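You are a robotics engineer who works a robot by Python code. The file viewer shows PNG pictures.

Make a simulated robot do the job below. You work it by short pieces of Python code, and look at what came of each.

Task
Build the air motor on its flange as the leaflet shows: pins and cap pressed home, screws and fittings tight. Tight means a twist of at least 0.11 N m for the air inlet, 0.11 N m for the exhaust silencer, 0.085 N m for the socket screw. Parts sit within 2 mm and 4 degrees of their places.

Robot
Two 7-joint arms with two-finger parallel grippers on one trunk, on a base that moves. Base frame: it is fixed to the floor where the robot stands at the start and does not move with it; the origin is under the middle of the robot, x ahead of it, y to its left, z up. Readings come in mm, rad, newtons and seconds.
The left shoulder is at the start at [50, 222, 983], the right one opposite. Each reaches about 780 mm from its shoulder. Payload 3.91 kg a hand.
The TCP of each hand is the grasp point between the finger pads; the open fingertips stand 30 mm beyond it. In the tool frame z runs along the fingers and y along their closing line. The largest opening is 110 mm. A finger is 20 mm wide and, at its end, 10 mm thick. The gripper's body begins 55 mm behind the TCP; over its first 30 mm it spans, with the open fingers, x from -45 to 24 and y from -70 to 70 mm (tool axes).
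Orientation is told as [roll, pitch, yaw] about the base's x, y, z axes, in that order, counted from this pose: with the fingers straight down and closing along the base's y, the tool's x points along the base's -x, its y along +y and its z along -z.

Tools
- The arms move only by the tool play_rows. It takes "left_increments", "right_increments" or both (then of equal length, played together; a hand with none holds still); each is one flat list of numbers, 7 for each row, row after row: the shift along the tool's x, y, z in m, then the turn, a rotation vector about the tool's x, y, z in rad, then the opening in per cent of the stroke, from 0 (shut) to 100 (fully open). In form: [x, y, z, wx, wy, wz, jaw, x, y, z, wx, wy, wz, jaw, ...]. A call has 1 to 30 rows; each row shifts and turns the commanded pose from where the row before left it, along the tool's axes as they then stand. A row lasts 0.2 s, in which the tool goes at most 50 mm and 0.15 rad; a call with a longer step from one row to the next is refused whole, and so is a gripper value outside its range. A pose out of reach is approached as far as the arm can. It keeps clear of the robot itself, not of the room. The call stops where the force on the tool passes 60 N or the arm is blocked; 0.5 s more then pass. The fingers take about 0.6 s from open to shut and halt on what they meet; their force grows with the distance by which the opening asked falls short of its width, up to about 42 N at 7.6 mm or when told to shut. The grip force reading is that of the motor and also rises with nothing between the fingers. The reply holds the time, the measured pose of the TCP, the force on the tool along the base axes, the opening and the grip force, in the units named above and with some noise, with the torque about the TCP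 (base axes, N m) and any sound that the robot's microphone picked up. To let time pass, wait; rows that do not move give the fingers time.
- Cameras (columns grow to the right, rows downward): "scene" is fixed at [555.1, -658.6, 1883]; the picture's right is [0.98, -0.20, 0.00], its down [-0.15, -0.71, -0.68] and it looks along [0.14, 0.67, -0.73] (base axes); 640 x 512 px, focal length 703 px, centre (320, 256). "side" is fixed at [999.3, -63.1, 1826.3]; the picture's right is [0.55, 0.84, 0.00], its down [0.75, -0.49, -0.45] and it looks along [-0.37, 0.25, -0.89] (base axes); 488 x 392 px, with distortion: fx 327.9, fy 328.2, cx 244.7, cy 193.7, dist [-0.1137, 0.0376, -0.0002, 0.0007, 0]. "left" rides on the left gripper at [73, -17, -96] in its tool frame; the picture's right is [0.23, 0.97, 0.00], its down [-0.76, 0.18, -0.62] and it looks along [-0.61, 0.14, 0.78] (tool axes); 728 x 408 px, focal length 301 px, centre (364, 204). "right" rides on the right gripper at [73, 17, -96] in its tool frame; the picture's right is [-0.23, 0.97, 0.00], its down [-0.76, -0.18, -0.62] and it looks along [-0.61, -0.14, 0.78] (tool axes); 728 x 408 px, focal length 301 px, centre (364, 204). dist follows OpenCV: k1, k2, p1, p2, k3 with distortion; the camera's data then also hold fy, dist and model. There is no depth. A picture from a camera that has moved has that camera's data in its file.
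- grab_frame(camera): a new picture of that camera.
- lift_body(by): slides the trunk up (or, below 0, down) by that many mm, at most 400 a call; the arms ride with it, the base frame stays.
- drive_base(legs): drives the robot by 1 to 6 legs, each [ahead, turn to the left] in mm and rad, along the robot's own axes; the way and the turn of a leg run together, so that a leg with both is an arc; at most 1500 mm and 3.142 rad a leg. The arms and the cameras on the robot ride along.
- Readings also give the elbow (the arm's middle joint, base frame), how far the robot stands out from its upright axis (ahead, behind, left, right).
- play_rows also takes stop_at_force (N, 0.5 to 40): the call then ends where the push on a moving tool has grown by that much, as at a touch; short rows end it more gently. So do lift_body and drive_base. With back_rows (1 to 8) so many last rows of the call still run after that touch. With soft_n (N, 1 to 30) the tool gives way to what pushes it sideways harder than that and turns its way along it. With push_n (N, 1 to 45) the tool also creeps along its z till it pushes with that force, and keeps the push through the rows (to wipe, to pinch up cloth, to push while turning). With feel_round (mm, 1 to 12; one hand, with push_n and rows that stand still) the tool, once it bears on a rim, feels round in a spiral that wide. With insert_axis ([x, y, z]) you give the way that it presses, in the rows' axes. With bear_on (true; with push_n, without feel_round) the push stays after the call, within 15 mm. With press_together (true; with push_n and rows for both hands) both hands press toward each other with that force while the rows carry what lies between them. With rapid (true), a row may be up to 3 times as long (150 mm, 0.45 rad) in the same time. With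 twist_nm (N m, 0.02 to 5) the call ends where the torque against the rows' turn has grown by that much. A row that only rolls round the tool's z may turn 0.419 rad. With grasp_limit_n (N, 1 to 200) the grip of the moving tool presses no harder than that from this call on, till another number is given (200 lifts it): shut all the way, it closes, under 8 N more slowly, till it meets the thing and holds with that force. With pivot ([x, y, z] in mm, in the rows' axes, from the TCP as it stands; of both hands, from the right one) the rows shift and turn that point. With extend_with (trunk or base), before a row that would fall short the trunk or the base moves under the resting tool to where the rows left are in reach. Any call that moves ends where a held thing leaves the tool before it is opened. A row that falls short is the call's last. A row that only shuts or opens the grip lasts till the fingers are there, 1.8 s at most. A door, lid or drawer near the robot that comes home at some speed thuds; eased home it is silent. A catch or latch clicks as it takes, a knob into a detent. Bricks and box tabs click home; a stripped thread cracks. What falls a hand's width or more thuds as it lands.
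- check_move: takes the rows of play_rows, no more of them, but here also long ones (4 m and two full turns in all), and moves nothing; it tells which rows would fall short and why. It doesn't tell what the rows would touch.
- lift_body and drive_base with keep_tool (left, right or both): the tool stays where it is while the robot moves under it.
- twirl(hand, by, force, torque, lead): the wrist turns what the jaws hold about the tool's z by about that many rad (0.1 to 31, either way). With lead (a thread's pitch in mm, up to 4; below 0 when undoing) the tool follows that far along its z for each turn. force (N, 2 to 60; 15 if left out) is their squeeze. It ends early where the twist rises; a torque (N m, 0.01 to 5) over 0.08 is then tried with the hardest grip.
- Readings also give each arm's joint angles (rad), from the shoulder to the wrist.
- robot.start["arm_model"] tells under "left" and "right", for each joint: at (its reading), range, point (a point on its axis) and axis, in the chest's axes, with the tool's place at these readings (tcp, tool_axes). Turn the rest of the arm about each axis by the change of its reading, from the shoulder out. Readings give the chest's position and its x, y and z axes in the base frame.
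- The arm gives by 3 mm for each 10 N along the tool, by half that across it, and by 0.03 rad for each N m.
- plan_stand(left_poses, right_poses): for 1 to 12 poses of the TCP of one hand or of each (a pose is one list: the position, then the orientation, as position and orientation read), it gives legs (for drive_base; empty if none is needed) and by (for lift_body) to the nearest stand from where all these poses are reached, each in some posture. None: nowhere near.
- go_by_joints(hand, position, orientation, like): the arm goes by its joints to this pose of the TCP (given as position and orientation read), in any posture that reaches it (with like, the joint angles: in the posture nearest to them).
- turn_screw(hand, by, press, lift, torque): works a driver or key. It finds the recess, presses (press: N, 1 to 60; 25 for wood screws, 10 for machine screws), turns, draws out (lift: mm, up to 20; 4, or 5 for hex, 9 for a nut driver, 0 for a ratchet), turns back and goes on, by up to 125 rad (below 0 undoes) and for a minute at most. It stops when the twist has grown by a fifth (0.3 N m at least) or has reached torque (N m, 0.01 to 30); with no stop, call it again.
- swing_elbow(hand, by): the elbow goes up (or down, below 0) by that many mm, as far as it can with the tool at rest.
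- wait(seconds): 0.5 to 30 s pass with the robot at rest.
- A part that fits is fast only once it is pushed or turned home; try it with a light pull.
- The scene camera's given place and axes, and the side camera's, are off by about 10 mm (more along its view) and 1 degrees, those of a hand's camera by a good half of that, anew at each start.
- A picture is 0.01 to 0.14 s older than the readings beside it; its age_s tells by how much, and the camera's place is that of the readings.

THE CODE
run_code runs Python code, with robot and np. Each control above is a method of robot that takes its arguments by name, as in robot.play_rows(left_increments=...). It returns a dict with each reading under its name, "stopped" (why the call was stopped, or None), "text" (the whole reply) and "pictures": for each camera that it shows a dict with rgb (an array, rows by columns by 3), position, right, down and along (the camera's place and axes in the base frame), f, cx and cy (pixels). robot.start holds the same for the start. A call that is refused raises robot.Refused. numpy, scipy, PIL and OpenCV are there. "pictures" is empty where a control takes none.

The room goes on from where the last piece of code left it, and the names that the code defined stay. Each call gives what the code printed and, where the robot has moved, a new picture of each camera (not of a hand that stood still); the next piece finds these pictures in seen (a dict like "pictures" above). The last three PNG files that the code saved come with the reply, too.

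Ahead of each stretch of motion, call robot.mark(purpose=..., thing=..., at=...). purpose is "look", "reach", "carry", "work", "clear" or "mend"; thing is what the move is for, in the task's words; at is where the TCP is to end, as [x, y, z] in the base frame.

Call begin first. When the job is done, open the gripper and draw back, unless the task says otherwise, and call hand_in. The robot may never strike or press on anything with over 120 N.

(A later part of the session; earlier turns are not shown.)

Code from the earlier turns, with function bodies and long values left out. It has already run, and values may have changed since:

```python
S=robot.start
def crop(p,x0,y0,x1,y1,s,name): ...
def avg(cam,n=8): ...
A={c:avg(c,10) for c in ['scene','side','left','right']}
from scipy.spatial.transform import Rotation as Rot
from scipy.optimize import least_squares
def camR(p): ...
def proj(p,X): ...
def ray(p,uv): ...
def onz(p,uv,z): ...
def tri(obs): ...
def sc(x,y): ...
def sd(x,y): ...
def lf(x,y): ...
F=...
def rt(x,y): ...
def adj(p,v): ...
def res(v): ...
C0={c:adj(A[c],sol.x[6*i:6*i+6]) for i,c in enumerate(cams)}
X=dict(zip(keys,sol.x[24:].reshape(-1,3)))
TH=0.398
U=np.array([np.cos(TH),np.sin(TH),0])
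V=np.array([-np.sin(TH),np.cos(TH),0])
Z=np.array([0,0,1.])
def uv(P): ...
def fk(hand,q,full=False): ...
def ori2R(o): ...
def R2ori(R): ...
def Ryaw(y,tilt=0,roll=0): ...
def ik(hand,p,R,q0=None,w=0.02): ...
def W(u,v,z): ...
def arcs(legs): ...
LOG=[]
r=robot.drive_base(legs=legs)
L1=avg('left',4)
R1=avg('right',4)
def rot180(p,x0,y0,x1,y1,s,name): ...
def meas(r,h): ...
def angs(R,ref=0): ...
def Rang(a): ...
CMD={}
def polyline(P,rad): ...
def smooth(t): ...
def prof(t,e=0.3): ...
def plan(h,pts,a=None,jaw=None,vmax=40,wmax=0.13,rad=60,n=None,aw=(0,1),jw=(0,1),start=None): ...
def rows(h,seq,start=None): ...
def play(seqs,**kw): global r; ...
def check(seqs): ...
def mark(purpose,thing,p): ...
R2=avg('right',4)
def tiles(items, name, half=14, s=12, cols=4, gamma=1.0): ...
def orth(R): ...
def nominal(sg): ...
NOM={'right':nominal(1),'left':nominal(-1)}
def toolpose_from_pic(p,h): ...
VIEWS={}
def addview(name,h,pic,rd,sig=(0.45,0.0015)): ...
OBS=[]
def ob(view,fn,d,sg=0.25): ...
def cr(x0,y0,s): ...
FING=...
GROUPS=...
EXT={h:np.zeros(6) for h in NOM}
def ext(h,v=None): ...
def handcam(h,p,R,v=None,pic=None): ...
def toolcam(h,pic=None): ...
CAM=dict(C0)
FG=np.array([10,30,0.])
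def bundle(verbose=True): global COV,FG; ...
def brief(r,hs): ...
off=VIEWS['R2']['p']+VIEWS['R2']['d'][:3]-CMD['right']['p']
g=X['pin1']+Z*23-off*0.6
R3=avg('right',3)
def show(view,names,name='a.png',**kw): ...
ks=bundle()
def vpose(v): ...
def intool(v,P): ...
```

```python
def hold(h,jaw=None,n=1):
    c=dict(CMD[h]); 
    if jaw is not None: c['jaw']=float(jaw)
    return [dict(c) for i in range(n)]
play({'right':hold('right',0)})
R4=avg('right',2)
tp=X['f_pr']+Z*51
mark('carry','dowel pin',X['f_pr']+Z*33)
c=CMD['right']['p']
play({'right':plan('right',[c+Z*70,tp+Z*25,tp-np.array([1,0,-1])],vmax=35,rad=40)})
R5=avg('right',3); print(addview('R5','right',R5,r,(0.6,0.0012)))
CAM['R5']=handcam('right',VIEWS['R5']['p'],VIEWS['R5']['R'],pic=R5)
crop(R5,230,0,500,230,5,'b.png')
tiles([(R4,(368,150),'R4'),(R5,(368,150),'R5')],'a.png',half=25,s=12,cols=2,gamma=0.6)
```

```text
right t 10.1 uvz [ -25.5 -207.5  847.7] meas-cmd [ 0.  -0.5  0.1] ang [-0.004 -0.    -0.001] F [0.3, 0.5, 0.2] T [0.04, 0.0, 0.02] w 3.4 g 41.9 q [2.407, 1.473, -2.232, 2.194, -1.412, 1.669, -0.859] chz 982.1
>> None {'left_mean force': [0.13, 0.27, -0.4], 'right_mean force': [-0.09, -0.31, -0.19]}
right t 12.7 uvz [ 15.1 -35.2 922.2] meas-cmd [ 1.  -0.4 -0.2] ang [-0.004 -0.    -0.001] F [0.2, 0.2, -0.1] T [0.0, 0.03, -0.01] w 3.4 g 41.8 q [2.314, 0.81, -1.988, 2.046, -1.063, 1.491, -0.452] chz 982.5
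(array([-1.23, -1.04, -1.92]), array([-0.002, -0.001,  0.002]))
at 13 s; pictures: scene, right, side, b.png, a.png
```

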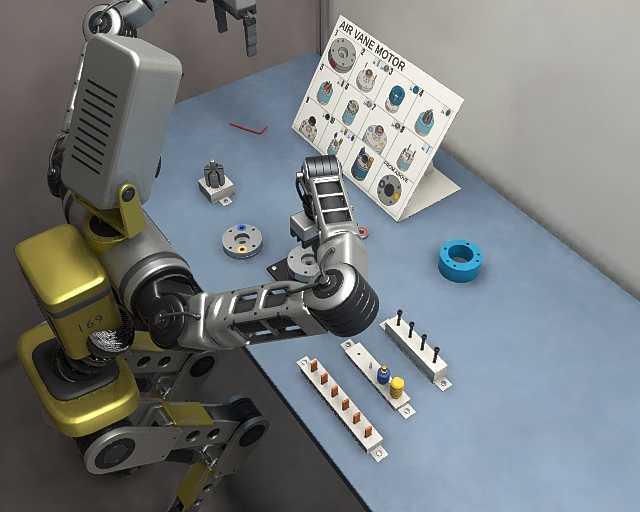

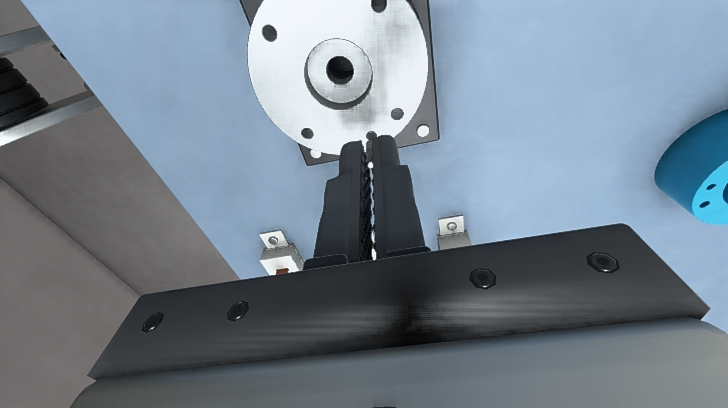

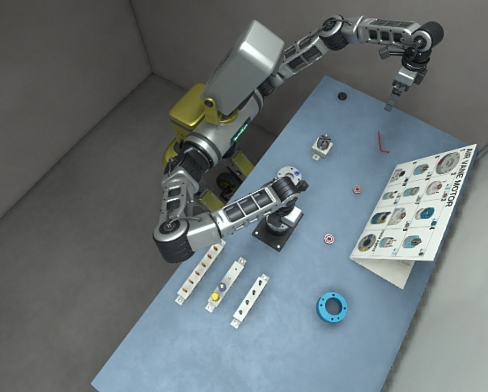

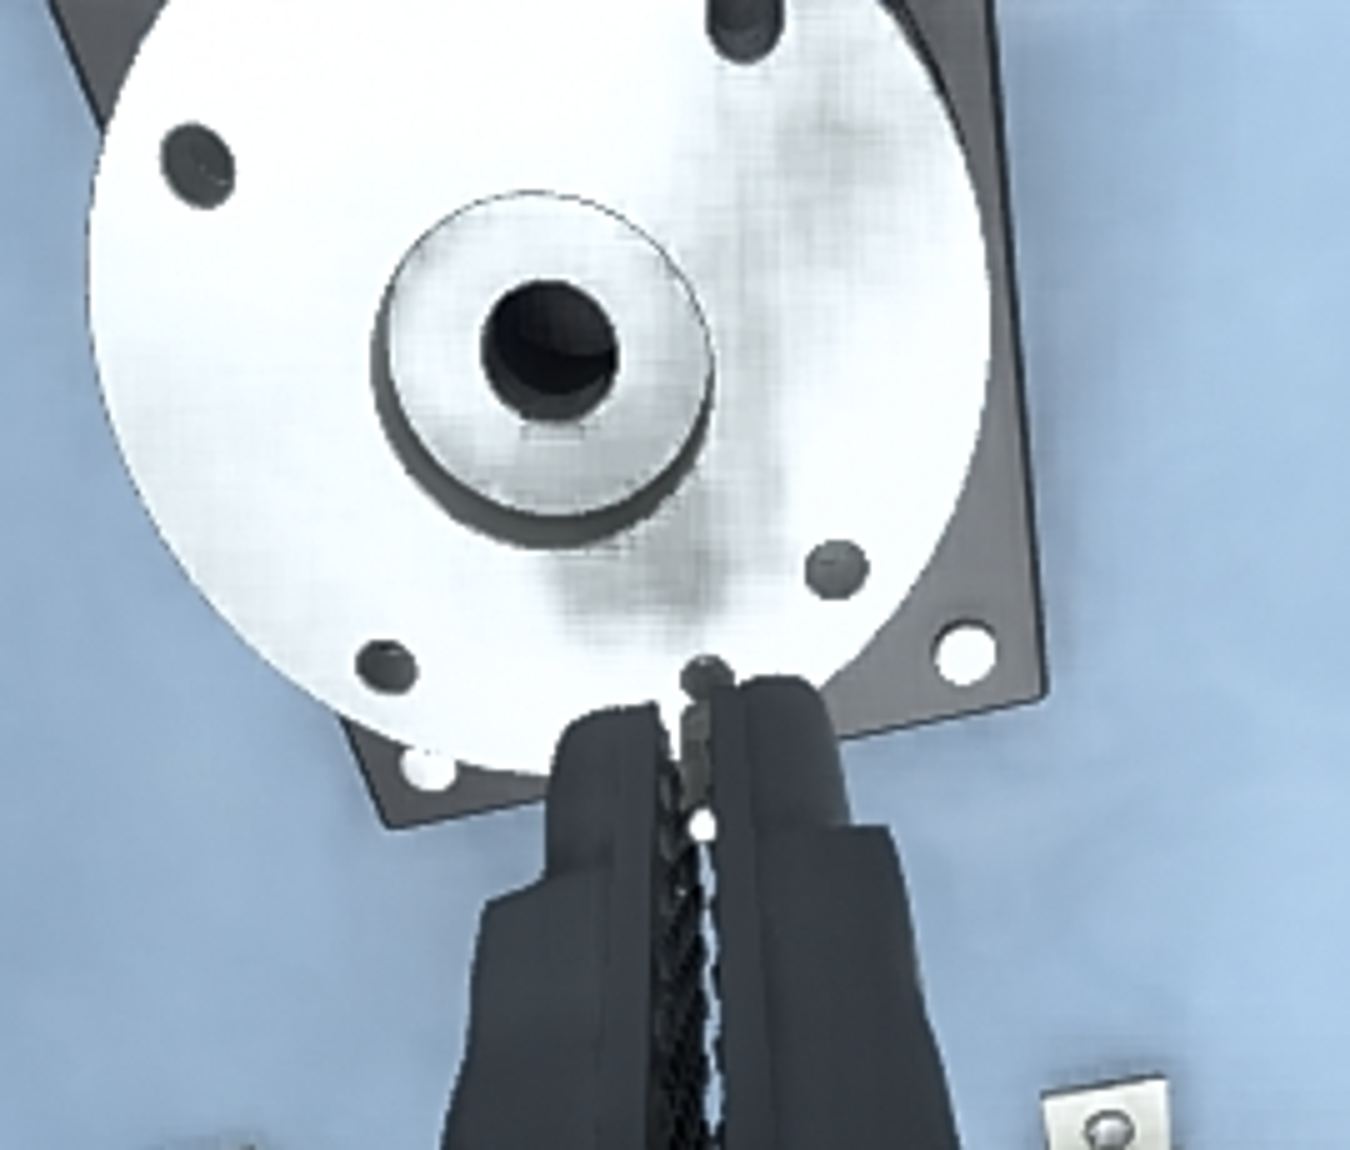

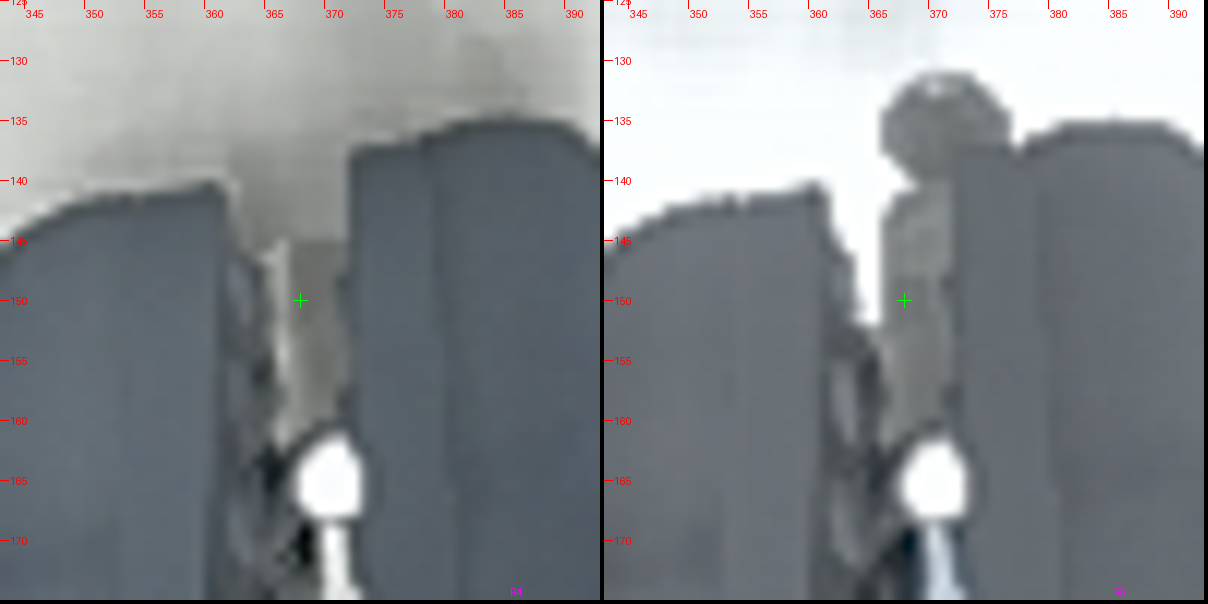

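```python
from scipy import ndimage as ndi
def blob(pic,u_,rad,dark=True,ch=None):
    im=pic['rgb'].astype(float); g=im.mean(2) if ch is None else im[...,ch]
    # radial edge search, ellipse fit
    c=np.array(u_,float)
    for it in range(3):
        th=np.linspace(0,2*np.pi,40,endpoint=False); rr=np.arange(0.35*rad,1.6*rad+1,0.1); P=[]
        for t in th:
            xs=c[0]+rr*np.cos(t); ys=c[1]+rr*np.sin(t)
            if xs.min()<1 or ys.min()<1 or xs.max()>g.shape[1]-1 or ys.max()>g.shape[0]-1: continue
            v=ndi.map_coordinates(g,[ys-.5,xs-.5],order=1); d=ndi.gaussian_filter1d(v,5,order=1)*(1 if dark else -1)
            i=np.argmax(d); P.append([xs[i],ys[i]])
        P=np.array(P)
        def f(x):
            q=P-x[:2]; M=np.array([[x[2],x[3]],[x[3],x[4]]]); return np.linalg.norm(q@M,axis=1)*rad-rad
        s=least_squares(f,[*c,1/rad,0,1/rad],loss='cauchy',f_scale=0.3); c=s.x[:2]
    ax=1/np.linalg.eigvalsh(np.array([[s.x[2],s.x[3]],[s.x[3],s.x[4]]]))
    return c,ax,np.median(np.abs(s.fun))
f5=cr(230,0,5); d5={}
for k,u_,rad,dk in [('f_nl',(198,166),8,True),('f_nr',(386,666),6,True),('f_fr',(836,569),6,True),('bolt_fr',(965,654),6,False)]:
    c,ax,e=blob(R5,f5(*u_),rad,dk); print(k,c,ax,e); d5[k]=c
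ob('R5',None,d5,0.15); ob('R5',None,dict(f_pr=(371.5,135.6),f_fl=f5(745,17),bolt_nr=f5(429,766),sbL=f5(1109,1132)),0.4)
ks=bundle()
print('hole in tool',intool('R5',X['f_pr']))
TC=toolcam('right')
print('pin top',onz(TC,(370.4,165.4),20.8)); 
for L in (20,22,24): print(L,proj(TC,[[0.4+2,0,20.8+L-0.5],[0.4,-2,20.8+L-0.5]]))
p,R=vpose('R5'); print(p-CMD['right']['p'],angs(R,-1.5))
for k in GROUPS[1]: print(k,uv(X[k]).round(2))
```

```text
f_nl [269.6    33.207] [8.963 6.977] 0.08575845122193204
f_nr [307.372 133.458] [6.392 5.251] 0.08266072953693193
f_fr [397.256 113.96 ] [6.538 6.027] 0.08569230734449995
bolt_fr [423.221 131.164] [6.058 5.476] 0.11363443273067153
cost 57.03474687876703 470 FG [ 9.506 30.059  0.907]
left [-4.237  0.9    2.441] [-4.396 -2.865  2.672] +- [0.44  0.495 0.549] [2.693 2.879 1.864]
right [ 0.832 -2.628 -3.547] [ 7.302 -9.387 -1.711] +- [0.338 0.273 0.564] [1.515 1.643 1.42 ]
left [ 0.61  0.48 -0.32] [ 0.9 -0.5  0.1]
right [0.04 1.34 0.57] [-0.8 -2.8  1.4]
L1 [-0.03 -0.04 -0.  ] [-0.1  0.  -0. ]
R1 [ 0.37 -0.54  0.03] [-0.4  0.1 -0.2]
R2 [-0.11 -0.35  0.28] [-0.1  0.3  0.6]
R3 [-0.21  0.6  -0.71] [-0.3  0.  -0.2]
R5 [-0.1   0.08  0.17] [ 0.3 -0.3  0.4]
 bad right blu [0.06 2.55]
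[[-0.0, -0.1], [-0.1, -0.1], [0.1, 0.2], [-0.2, 0.4], [0.1, 0.0], [-0.1, -0.2], [0.0, -0.0], [-0.1, 0.2], [0.0, -0.1], [-0.1, 0.2]]
hole in tool [ 0.255  0.747 51.251]
pin top [ 0.547 -0.177 20.8  ]
20 [[369.531 142.107]
 [366.588 146.296]]
22 [[369.495 140.286]
 [366.581 144.452]]
24 [[369.46  138.501]
 [366.575 142.643]]
[ 0.394 -0.4   -1.029] [-1.574  0.001 -0.001]
f_nl [-18.41  23.34 870.17]
f_nr [-18.68 -25.89 870.16]
f_pr [ 14.95 -35.15 870.16]
f_fr [ 30.59 -26.09 870.17]
f_fl [ 30.84  23.14 870.17]
f_pl [ 15.21  32.07 870.17]
at 13 s; pictures: none, as the robot has not moved
```

```python
def tshift(h,d,base=None):
    c=base or CMD[h]; return c['p']+Rang(c['a'])@np.array(d,float)
def resync(h,xy=False,rr=None,off=np.zeros(3)):
    p,R=meas(rr or r,h); c=dict(CMD[h]); q=c['p'].copy(); q[2]=p[2]-off[2]
    if xy: q[:2]=p[:2]-off[:2]
    c['p']=q; CMD[h]=c
p0=tshift('right',[-0.25,0.75,6])
seq=plan('right',[p0],n=2)
seq+=plan('right',[p0-Z*14],n=5,start=seq[-1])
play({'right':seq},stop_at_force=6)
print(r['text'][-400:])
R6=avg('right',2); crop(R6,230,0,500,230,5,'b.png')
```

```text
right t 14.4 uvz [ 14.2 -35.6 911.3] meas-cmd [-0.5 -0.6  8.9] ang [-0.004 -0.    -0.001] F [0.1, -0.7, -1.2] T [0.0, -0.01, -0.03] w 3.4 g 41.6 q [2.293, 0.812, -1.993, 2.058, -1.086, 1.473, -0.445] chz 982.5
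>> stopped in row 6 (right hand): the force on the tool changed by as much as was asked; the commanded pose now lies on the row's line, as far along as the tool got {'stopped in row 6 (right hand)': "the force on the tool changed by as much as was asked; the commanded pose now lies on the row's line, as far along as the tool got"}
k travel left (down, up): [-225.0, 258.0]
robot x, y, heading: [348.4, 241.8, 0.403]
stands out: [525.0, 293.0, 429.0, 493.0]
chest position: [347.0, 243.6, 982.5]
chest axes: [[0.919, 0.3942, 0.0], [-0.3942, 0.919, 0.0], [0.0, 0.0, 1.0]]
stopped in row 6 (right hand): the force on the tool changed by as much as was asked; the commanded pose now lies on the row's line, as far along as the tool got
at 14 s; pictures: scene, right, side, b.png
```

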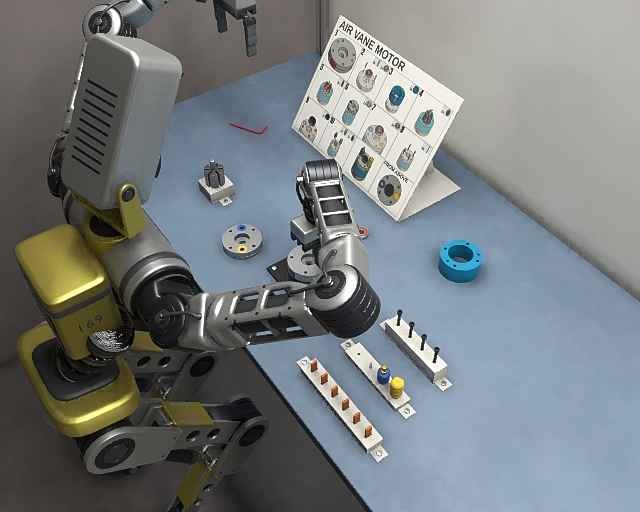

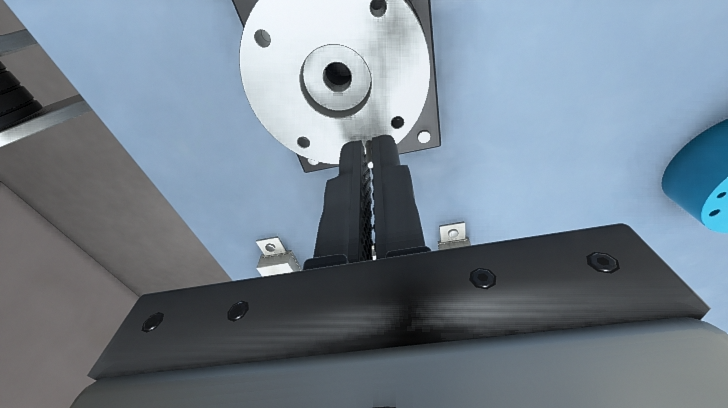

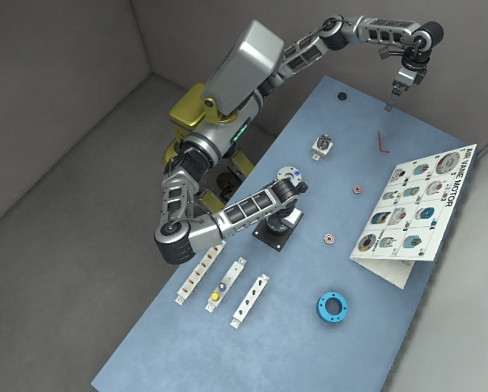

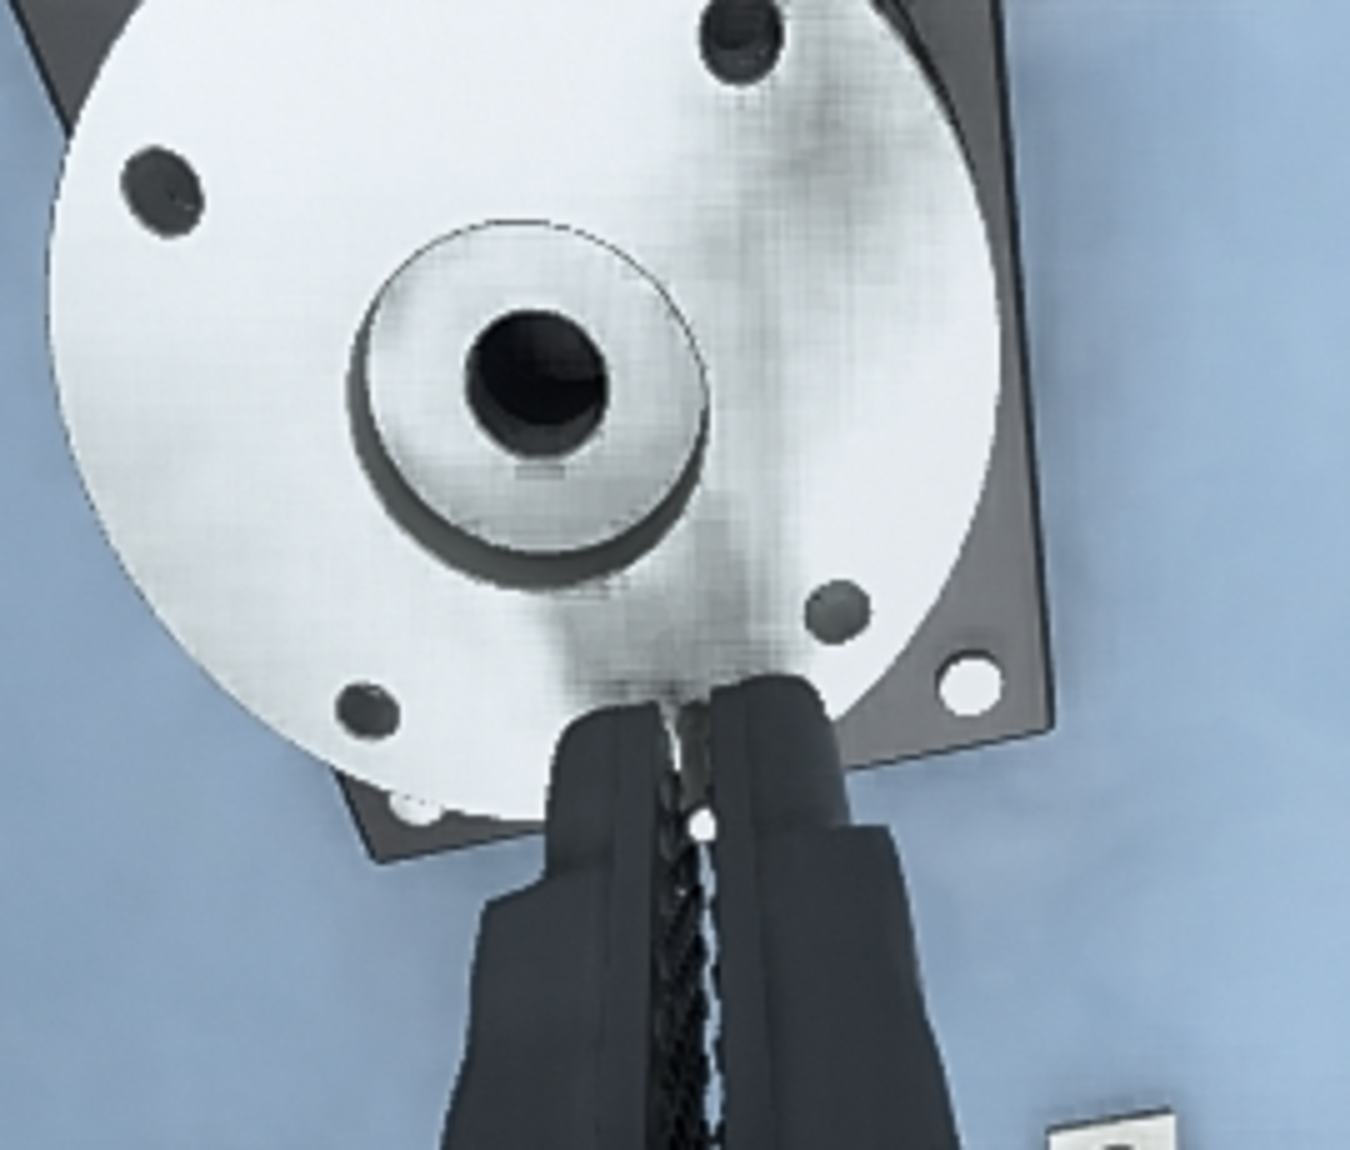

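```python
def pnp(h,obs,rd=None,sig=(0.8,0.0015),pic=None):
    # obs: list of (world point, uv, sigma); prior from reading
    p,R=meas(rd or r,h)
    if pic is not None:
        p1,Ra=toolpose_from_pic(pic,h); p=(p+p1)/2; R=orth(R+Ra)
    Pw=np.array([o[0] for o in obs]); u_=np.array([o[1] for o in obs]); sg=np.array([o[2] for o in obs])
    def f(x):
        c=handcam(h,p+x[:3],Rot.from_rotvec(x[3:]).as_matrix()@R)
        return np.r_[((proj(c,Pw)-u_)/sg[:,None]).ravel(),x[:3]/sig[0],x[3:]/sig[1]]
    s=least_squares(f,np.zeros(6),x_scale=[1,1,1,.002,.002,.002])
    return p+s.x[:3],Rot.from_rotvec(s.x[3:]).as_matrix()@R,(s.fun[:-6].reshape(-1,2)*sg[:,None])
def flange_pnp(h,pic,names=('f_nl','f_nr','f_fr','f_fl'),rd=None,rad=2.5):
    p,R=meas(rd or r,h); c=handcam(h,p,R); obs=[]
    for k in names:
        u0=proj(c,X[k])[0]; rp=np.linalg.norm(proj(c,X[k]+rad*R[:,1])[0]-u0)
        if not(rp+1<u0[1]<400): continue
        u_,ax,e=blob(pic,u0,rp); print(k,u0.round(1),u_.round(2),ax.round(1),round(e,2))
        if e<0.2: obs.append((X[k],u_,0.15))
    return pnp(h,obs,rd,pic=pic)
p,R,e=flange_pnp('right',R6,('f_nl','f_nr','f_fr'))
print(e,uv(p),'hole in tool',(X['f_pr']-p)@R, p-CMD['right']['p'])
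tiles([(R5,(368,150),'R5'),(R6,(368,150),'R6')],'a.png',half=25,s=12,cols=2,gamma=0.6)
```

```text
f_nl [263.3  37.4] [262.58  38.39] [9.4 7.4] 0.1
f_nr [304.3 141.9] [303.58 142.35] [6.6 5.4] 0.07
f_fr [398.8 121.7] [397.47 122.45] [6.9 6.3] 0.09
[[-0.019  0.083]
 [-0.094  0.   ]
 [ 0.122 -0.103]] [ 14.92  -35.265 911.699] hole in tool [ 0.111  0.113 41.54 ] [ 0.206 -0.112  9.26 ]
at 14 s; pictures: a.png
```

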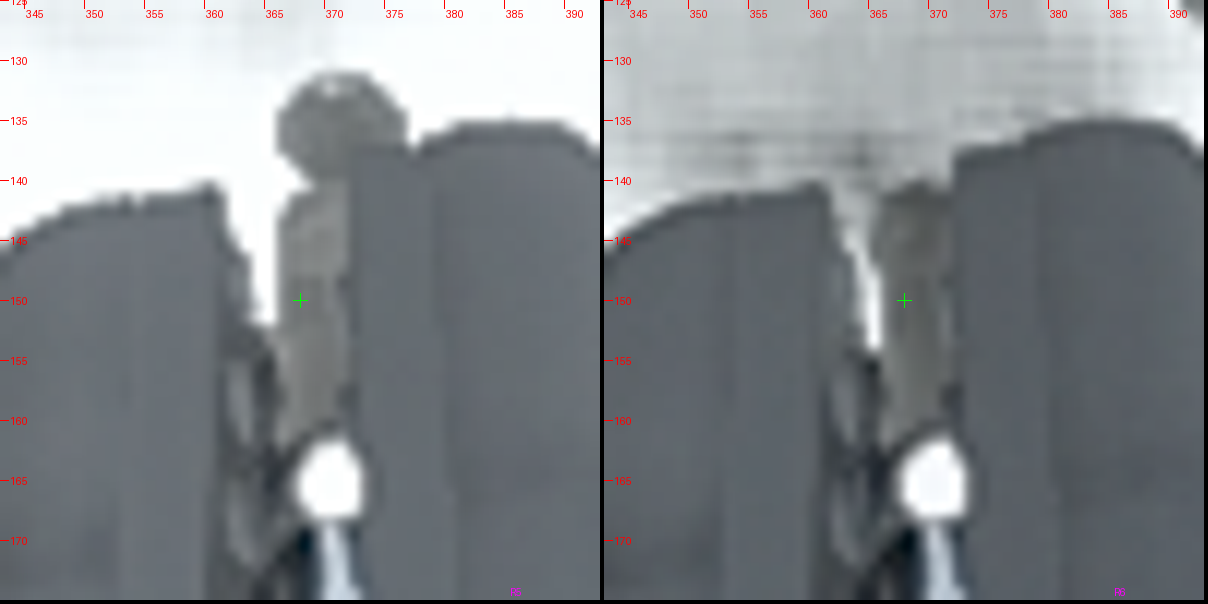

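```python
CMD['right']['p']=CMD['right']['p']+Z*10
mark('work','dowel pin',X['f_pr']+Z*32)
play({'right':hold('right',n=5)},push_n=25,feel_round=1.5)
print(r['text'][-500:])
R7=avg('right',2); crop(R7,230,0,500,230,5,'b.png')
p,R,e=flange_pnp('right',R7,('f_nl','f_nr','f_fr'))
print(e,uv(p),'hole in tool',(X['f_pr']-p)@R, p-CMD['right']['p'])
tiles([(R6,(368,150),'R6'),(R7,(368,150),'R7')],'a.png',half=25,s=12,cols=2,gamma=0.6)
```

```text
right t 25.1 uvz [ 15.  -35.2 900.1] meas-cmd [  0.2  -0.1 -12.3] ang [-0.017 -0.007  0.001] F [-2.5, -0.3, 2.7] T [0.0, 0.11, 0.02] w 3.4 g 42.1 q [2.253, 0.826, -1.979, 2.073, -1.121, 1.463, -0.417] chz 982.2
>> stopped in row 5 (right hand): it sank and bears again, or is held from two sides; the commanded pose is now the measured one {'left_mean force': [0.05, 0.02, -0.01], 'right_mean force': [-0.82, -0.71, 8.59], 'the right tool went since the first touch': [0.1, -0.2, -7.9], 'heard': 'snap', 'stopped in row 5 (right hand)': 'it sank and bears again, or is held from two sides; the commanded pose is now the measured one'}
w a turn about the tool's z of: [3.665, -2.618]
the right tool went since the first touch: [0.1, -0.2, -7.9]
trunk travel left (down, up): [-225.0, 258.0]
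robot x, y, heading: [348.4, 241.8, 0.403]
stands out: [525.0, 293.0, 429.0, 496.0]
chest position: [346.7, 243.7, 982.2]
chest axes: [[0.919, 0.3942, 0.0004], [-0.3942, 0.919, -0.0002], [-0.0004, 0.0, 1.0]]
heard: snap
stopped in row 5 (right hand): it sank and bears again, or is held from two sides; the commanded pose is now the measured one
f_nl [253.4  47.1] [254.16  45.6 ] [10.1  7.8] 0.09
f_nr [299.6 155. ] [300.23 153.78] [7.  5.7] 0.07
f_fr [399. 133.] [399.09 131.69] [-6.6 -7.3] 0.09
[[-0.01   0.103]
 [-0.156 -0.125]
 [ 0.151  0.004]] [ 14.749 -35.42  900.844] hole in tool [ 0.107  0.155 30.686] [  0.108  -0.321 -11.595]
at 25 s; pictures: scene, right, side, b.png, a.png
```

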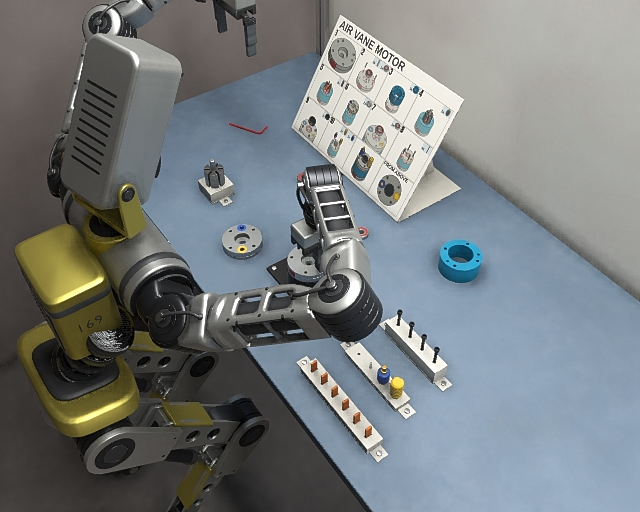

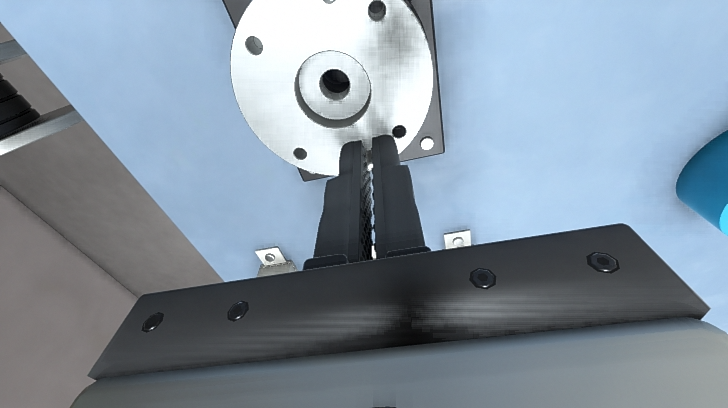

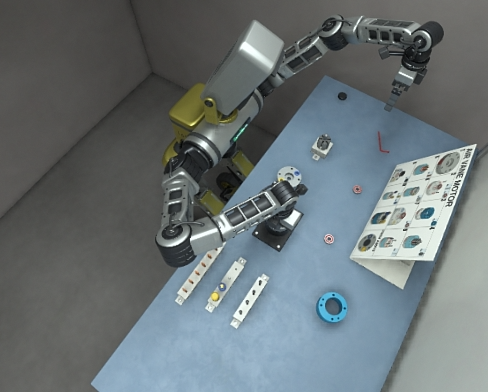

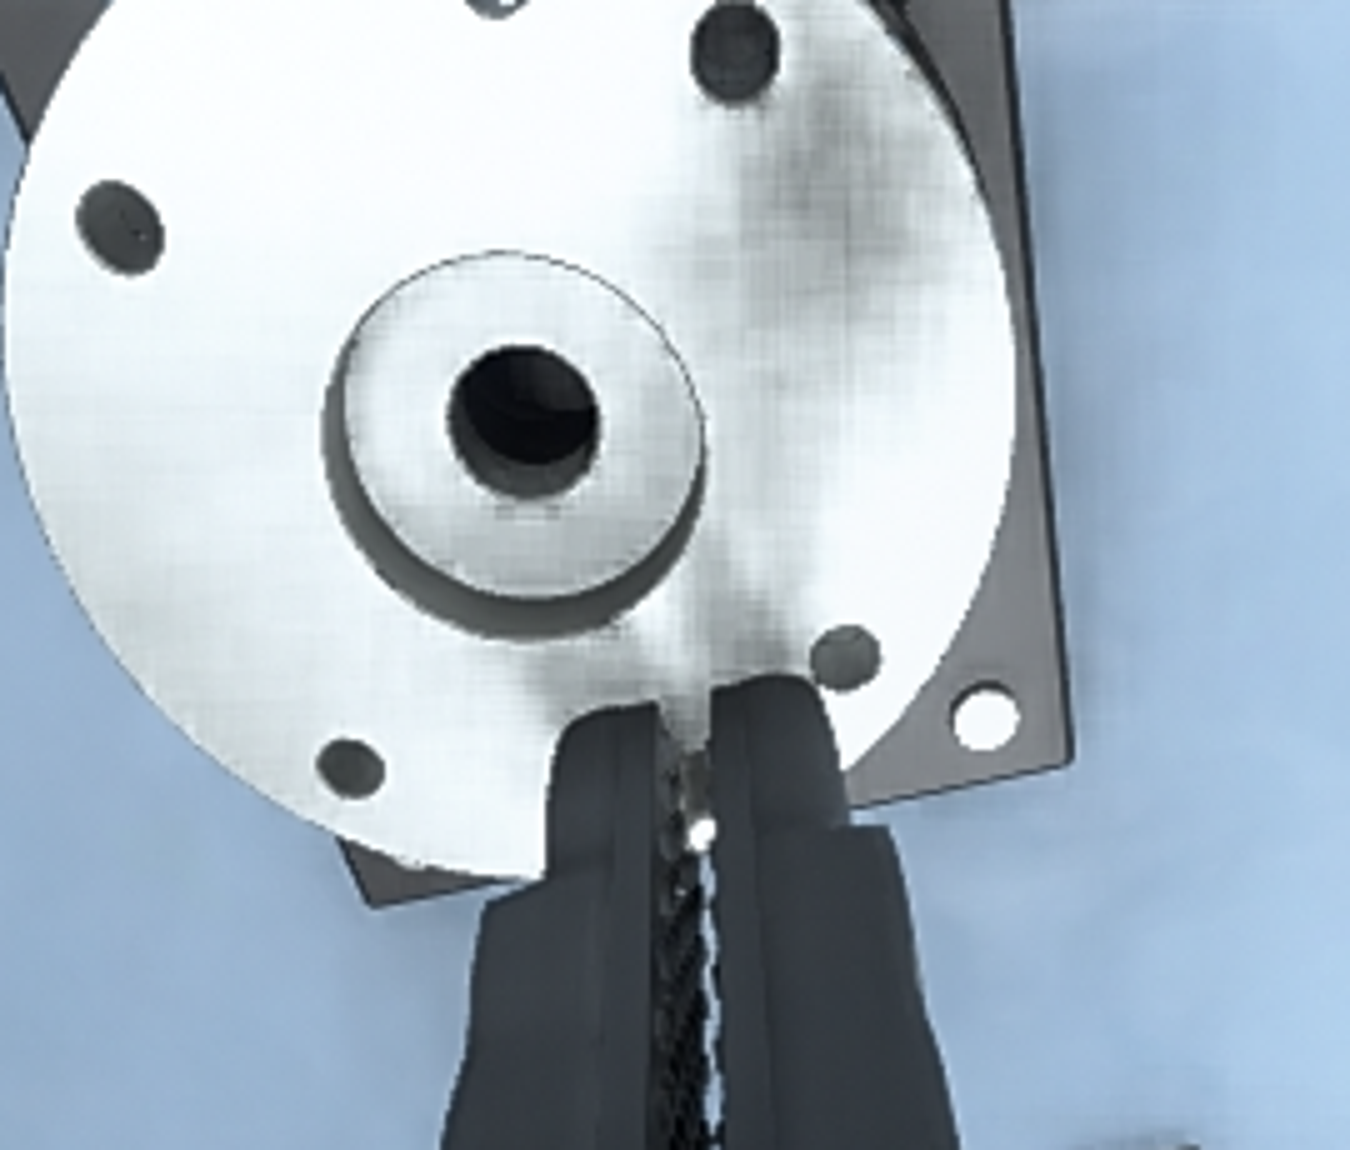

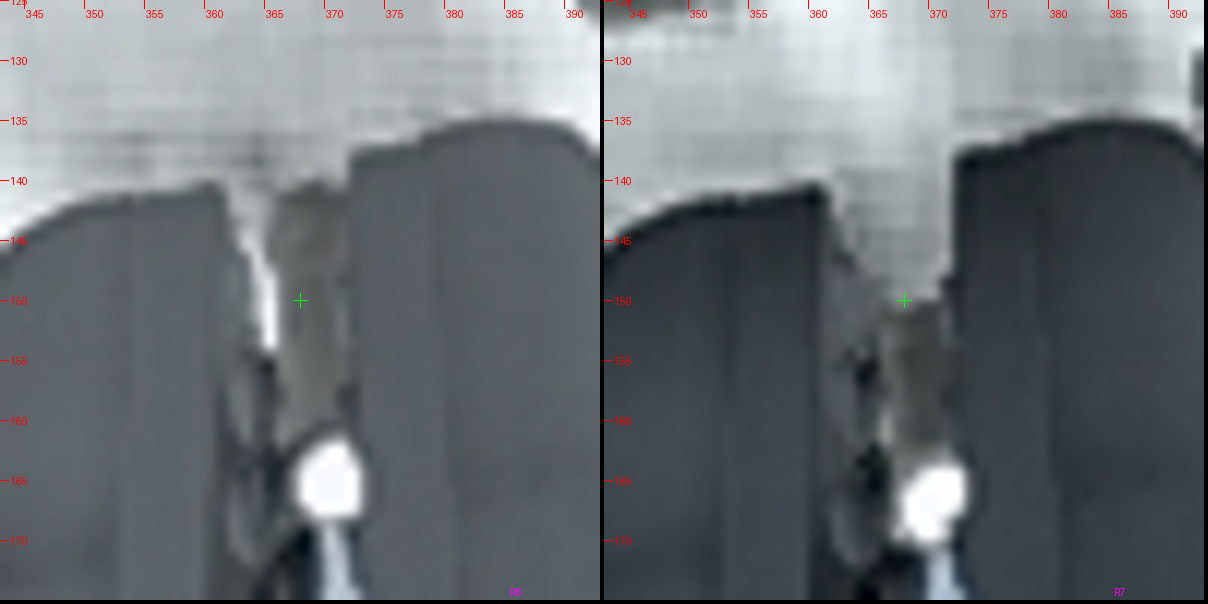

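```python
def setcmd(h,p=None,R=None):
    pm,Rm=meas(r,h); c=dict(CMD[h]); c['p']=pm if p is None else p; c['a']=angs(Rm if R is None else R,c['a'][0]); CMD[h]=c
setcmd('right',p,R)
seq=plan('right',[CMD['right']['p']+Z*1.8],n=2); seq+=[seq[-1]]*2
play({'right':seq})
```

```text
right t 25.9 uvz [ 15.  -35.2 900.1] meas-cmd [ 0.2  0.2 -2.5] ang [-0.001 -0.002 -0.002] F [-2.4, 1.6, -1.0] T [0.04, 0.07, -0.02] w 3.4 g 42.2 q [2.251, 0.826, -1.979, 2.072, -1.121, 1.463, -0.417] chz 982.5
>> None {'left_mean force': [-0.05, -0.08, -0.26], 'right_mean force': [-2.25, 0.99, -1.93]}
at 26 s; pictures: scene, side
```

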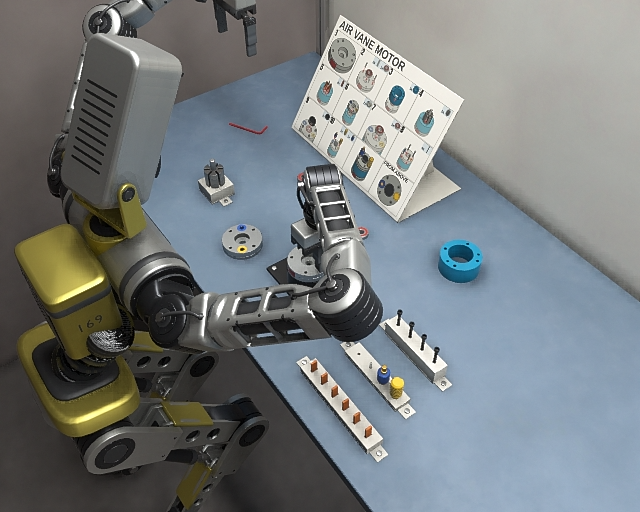

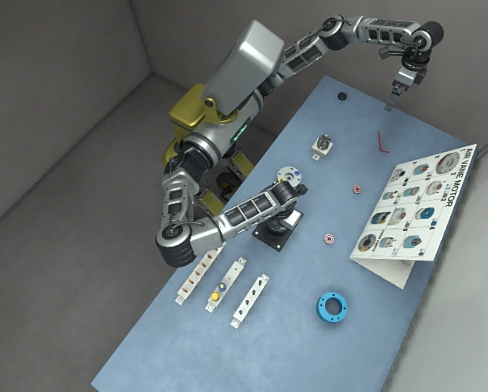

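```python
mark('clear','dowel pin',CMD['right']['p']+Z*30)
play({'right':hold('right',12)})
g=X['pin2']+Z*22.5
mark('reach','dowel pin',g)
c=CMD['right']['p']
play({'right':plan('right',[c+Z*35,g+Z*75,g],a=[-np.pi/2,0,0],vmax=35,rad=40)})
R8=avg('right',2); print(addview('R8','right',R8,r,(0.6,0.0012)))
CAM['R8']=handcam('right',VIEWS['R8']['p'],VIEWS['R8']['R'],pic=R8)
show('R8',['pin2','pbL','sbL','vbL','s2','pr_nl','pr_fl','sr_nl','v1'])
```

```text
right t 26.5 uvz [ 15.3 -36.8 901.8] meas-cmd [ 0.5 -1.4 -0.8] ang [-0.001 -0.002 -0.002] F [0.0, -0.7, -0.2] T [-0.01, -0.02, 0.01] w 13.4 g 0.0 q [2.251, 0.826, -1.977, 2.068, -1.117, 1.466, -0.422] chz 982.6
>> None {'left_mean force': [0.34, -0.07, 0.27], 'right_mean force': [-0.97, 0.52, -0.9]}
right t 29.4 uvz [ -24.3 -245.3  846. ] meas-cmd [ 0.8 -2.2 -1.6] ang [-0.005 -0.001 -0.004] F [0.2, 0.4, 0.2] T [-0.05, -0.01, -0.01] w 13.4 g 0.0 q [2.231, 1.564, -2.037, 2.122, -1.461, 1.735, -0.99] chz 982.5
(array([-0.77,  2.  , -0.55]), array([ 0.   ,  0.002, -0.002]))
{'pin2': [369.1, 164.9], 'vbL': [98.2, 1.6], 's2': [671.6, 200.6], 'pr_nl': [296.5, 34.9], 'pr_fl': [380.8, 12.2], 'v1': [95.2, 116.7]}
at 29 s; pictures: scene, right, side, a.png
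```

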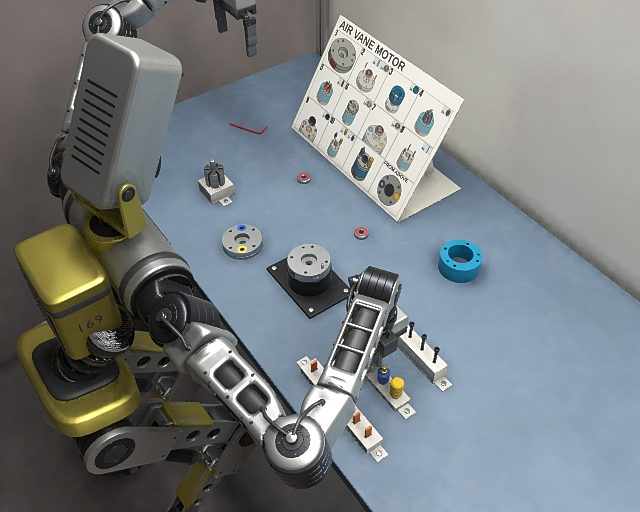

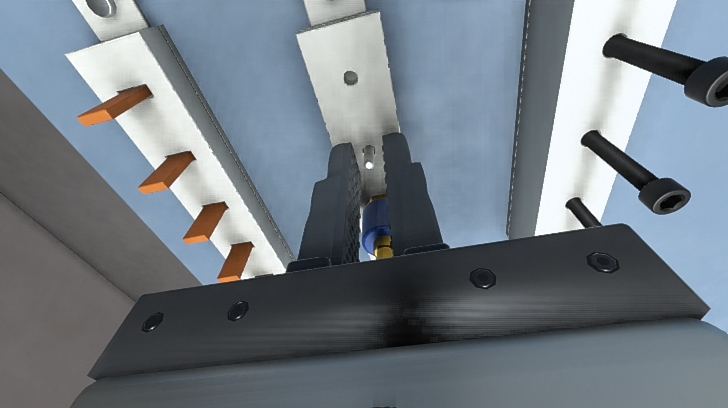

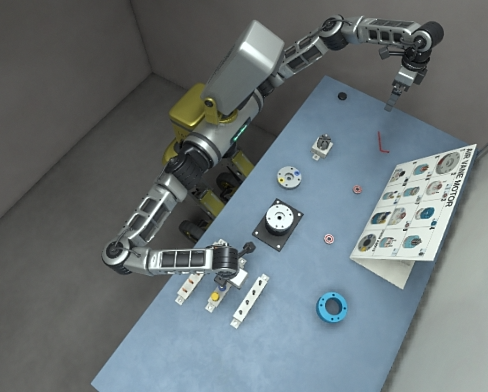

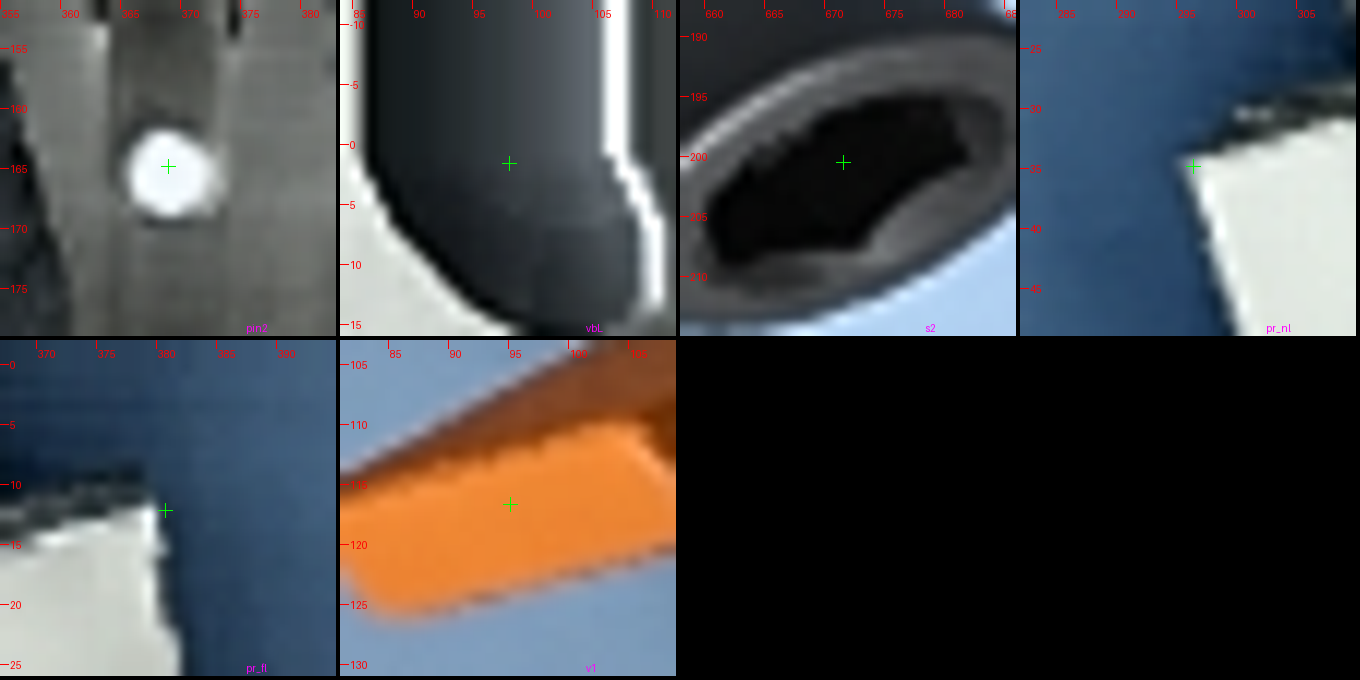

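```python
ob('R8',None,dict(pin2=(369.2,165.3)),0.2); ob('R8',None,dict(s2=(671.2,201.3),pr_nl=(295.5,34.2),pr_fl=(379.8,11.4),v1=(95.2,118.0)),0.4)
ks=bundle(False); print(intool('R8',X['pin2']),vpose('R8')[0]-CMD['right']['p'])
play({'right':hold('right',0)})
tp=X['f_pl']+Z*48-np.array([0.3,-0.8,0])
mark('carry','dowel pin',X['f_pl']+Z*31)
c=CMD['right']['p']
play({'right':plan('right',[c+Z*85,tp+Z*35,tp],vmax=38,rad=40)})
R9=avg('right',2); print(addview('R9','right',R9,r,(0.6,0.0012)))
CAM['R9']=handcam('right',VIEWS['R9']['p'],VIEWS['R9']['R'],pic=R9)
crop(R9,230,50,500,280,5,'b.png')
p,R,e=flange_pnp('right',R9,('f_nl','f_nr','f_fl','f_fr'))
print(e,uv(p),'hole in tool',(X['f_pl']-p)@R, p-CMD['right']['p'])
tiles([(R5,(368,150),'R5'),(R9,(368,150),'R9')],'a.png',half=25,s=12,cols=2,gamma=0.6)
```

```text
[ 0.921 -0.723 20.462] [ 1.166 -0.573 -2.008]
right t 30.0 uvz [ -24.8 -245.2  846. ] meas-cmd [ 0.3 -2.1 -1.6] ang [-0.001 -0.    -0.002] F [-0.2, -0.7, 0.0] T [0.0, 0.03, 0.02] w 3.5 g 42.4 q [2.231, 1.567, -2.035, 2.129, -1.466, 1.735, -0.993] chz 982.5
>> None {'left_mean force': [0.12, -0.25, 0.01], 'right_mean force': [0.09, -0.35, 0.3]}
right t 33.4 uvz [ 13.8  32.2 916.7] meas-cmd [-1.4 -0.6 -1.5] ang [-0.001  0.002 -0.002] F [0.1, 0.6, 0.9] T [0.04, -0.01, 0.01] w 3.5 g 42.2 q [2.25, 0.593, -1.92, 1.981, -1.038, 1.421, -0.314] chz 984.4
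(array([ 0.42, -0.1 , -0.96]), array([ 0.001, -0.001, -0.001]))
f_nl [318.4 165.8] [315.96 167.11] [5.9 4.7] 0.09
f_nr [341.6 227.2] [340.09 228.93] [5.5 4.6] 0.49
f_fl [404.7 148.9] [402.88 150.01] [5.3 5.1] 0.23
f_fr [415.3 215.2] [412.35 215.54] [-6.7  7. ] 0.16
[[-0.04  -0.13 ]
 [ 0.078  0.143]] [ 15.67   33.103 917.562] hole in tool [-0.959 -0.436 47.404] [ 0.314  0.375 -0.599]
at 33 s; pictures: scene, right, side, b.png, a.png
```

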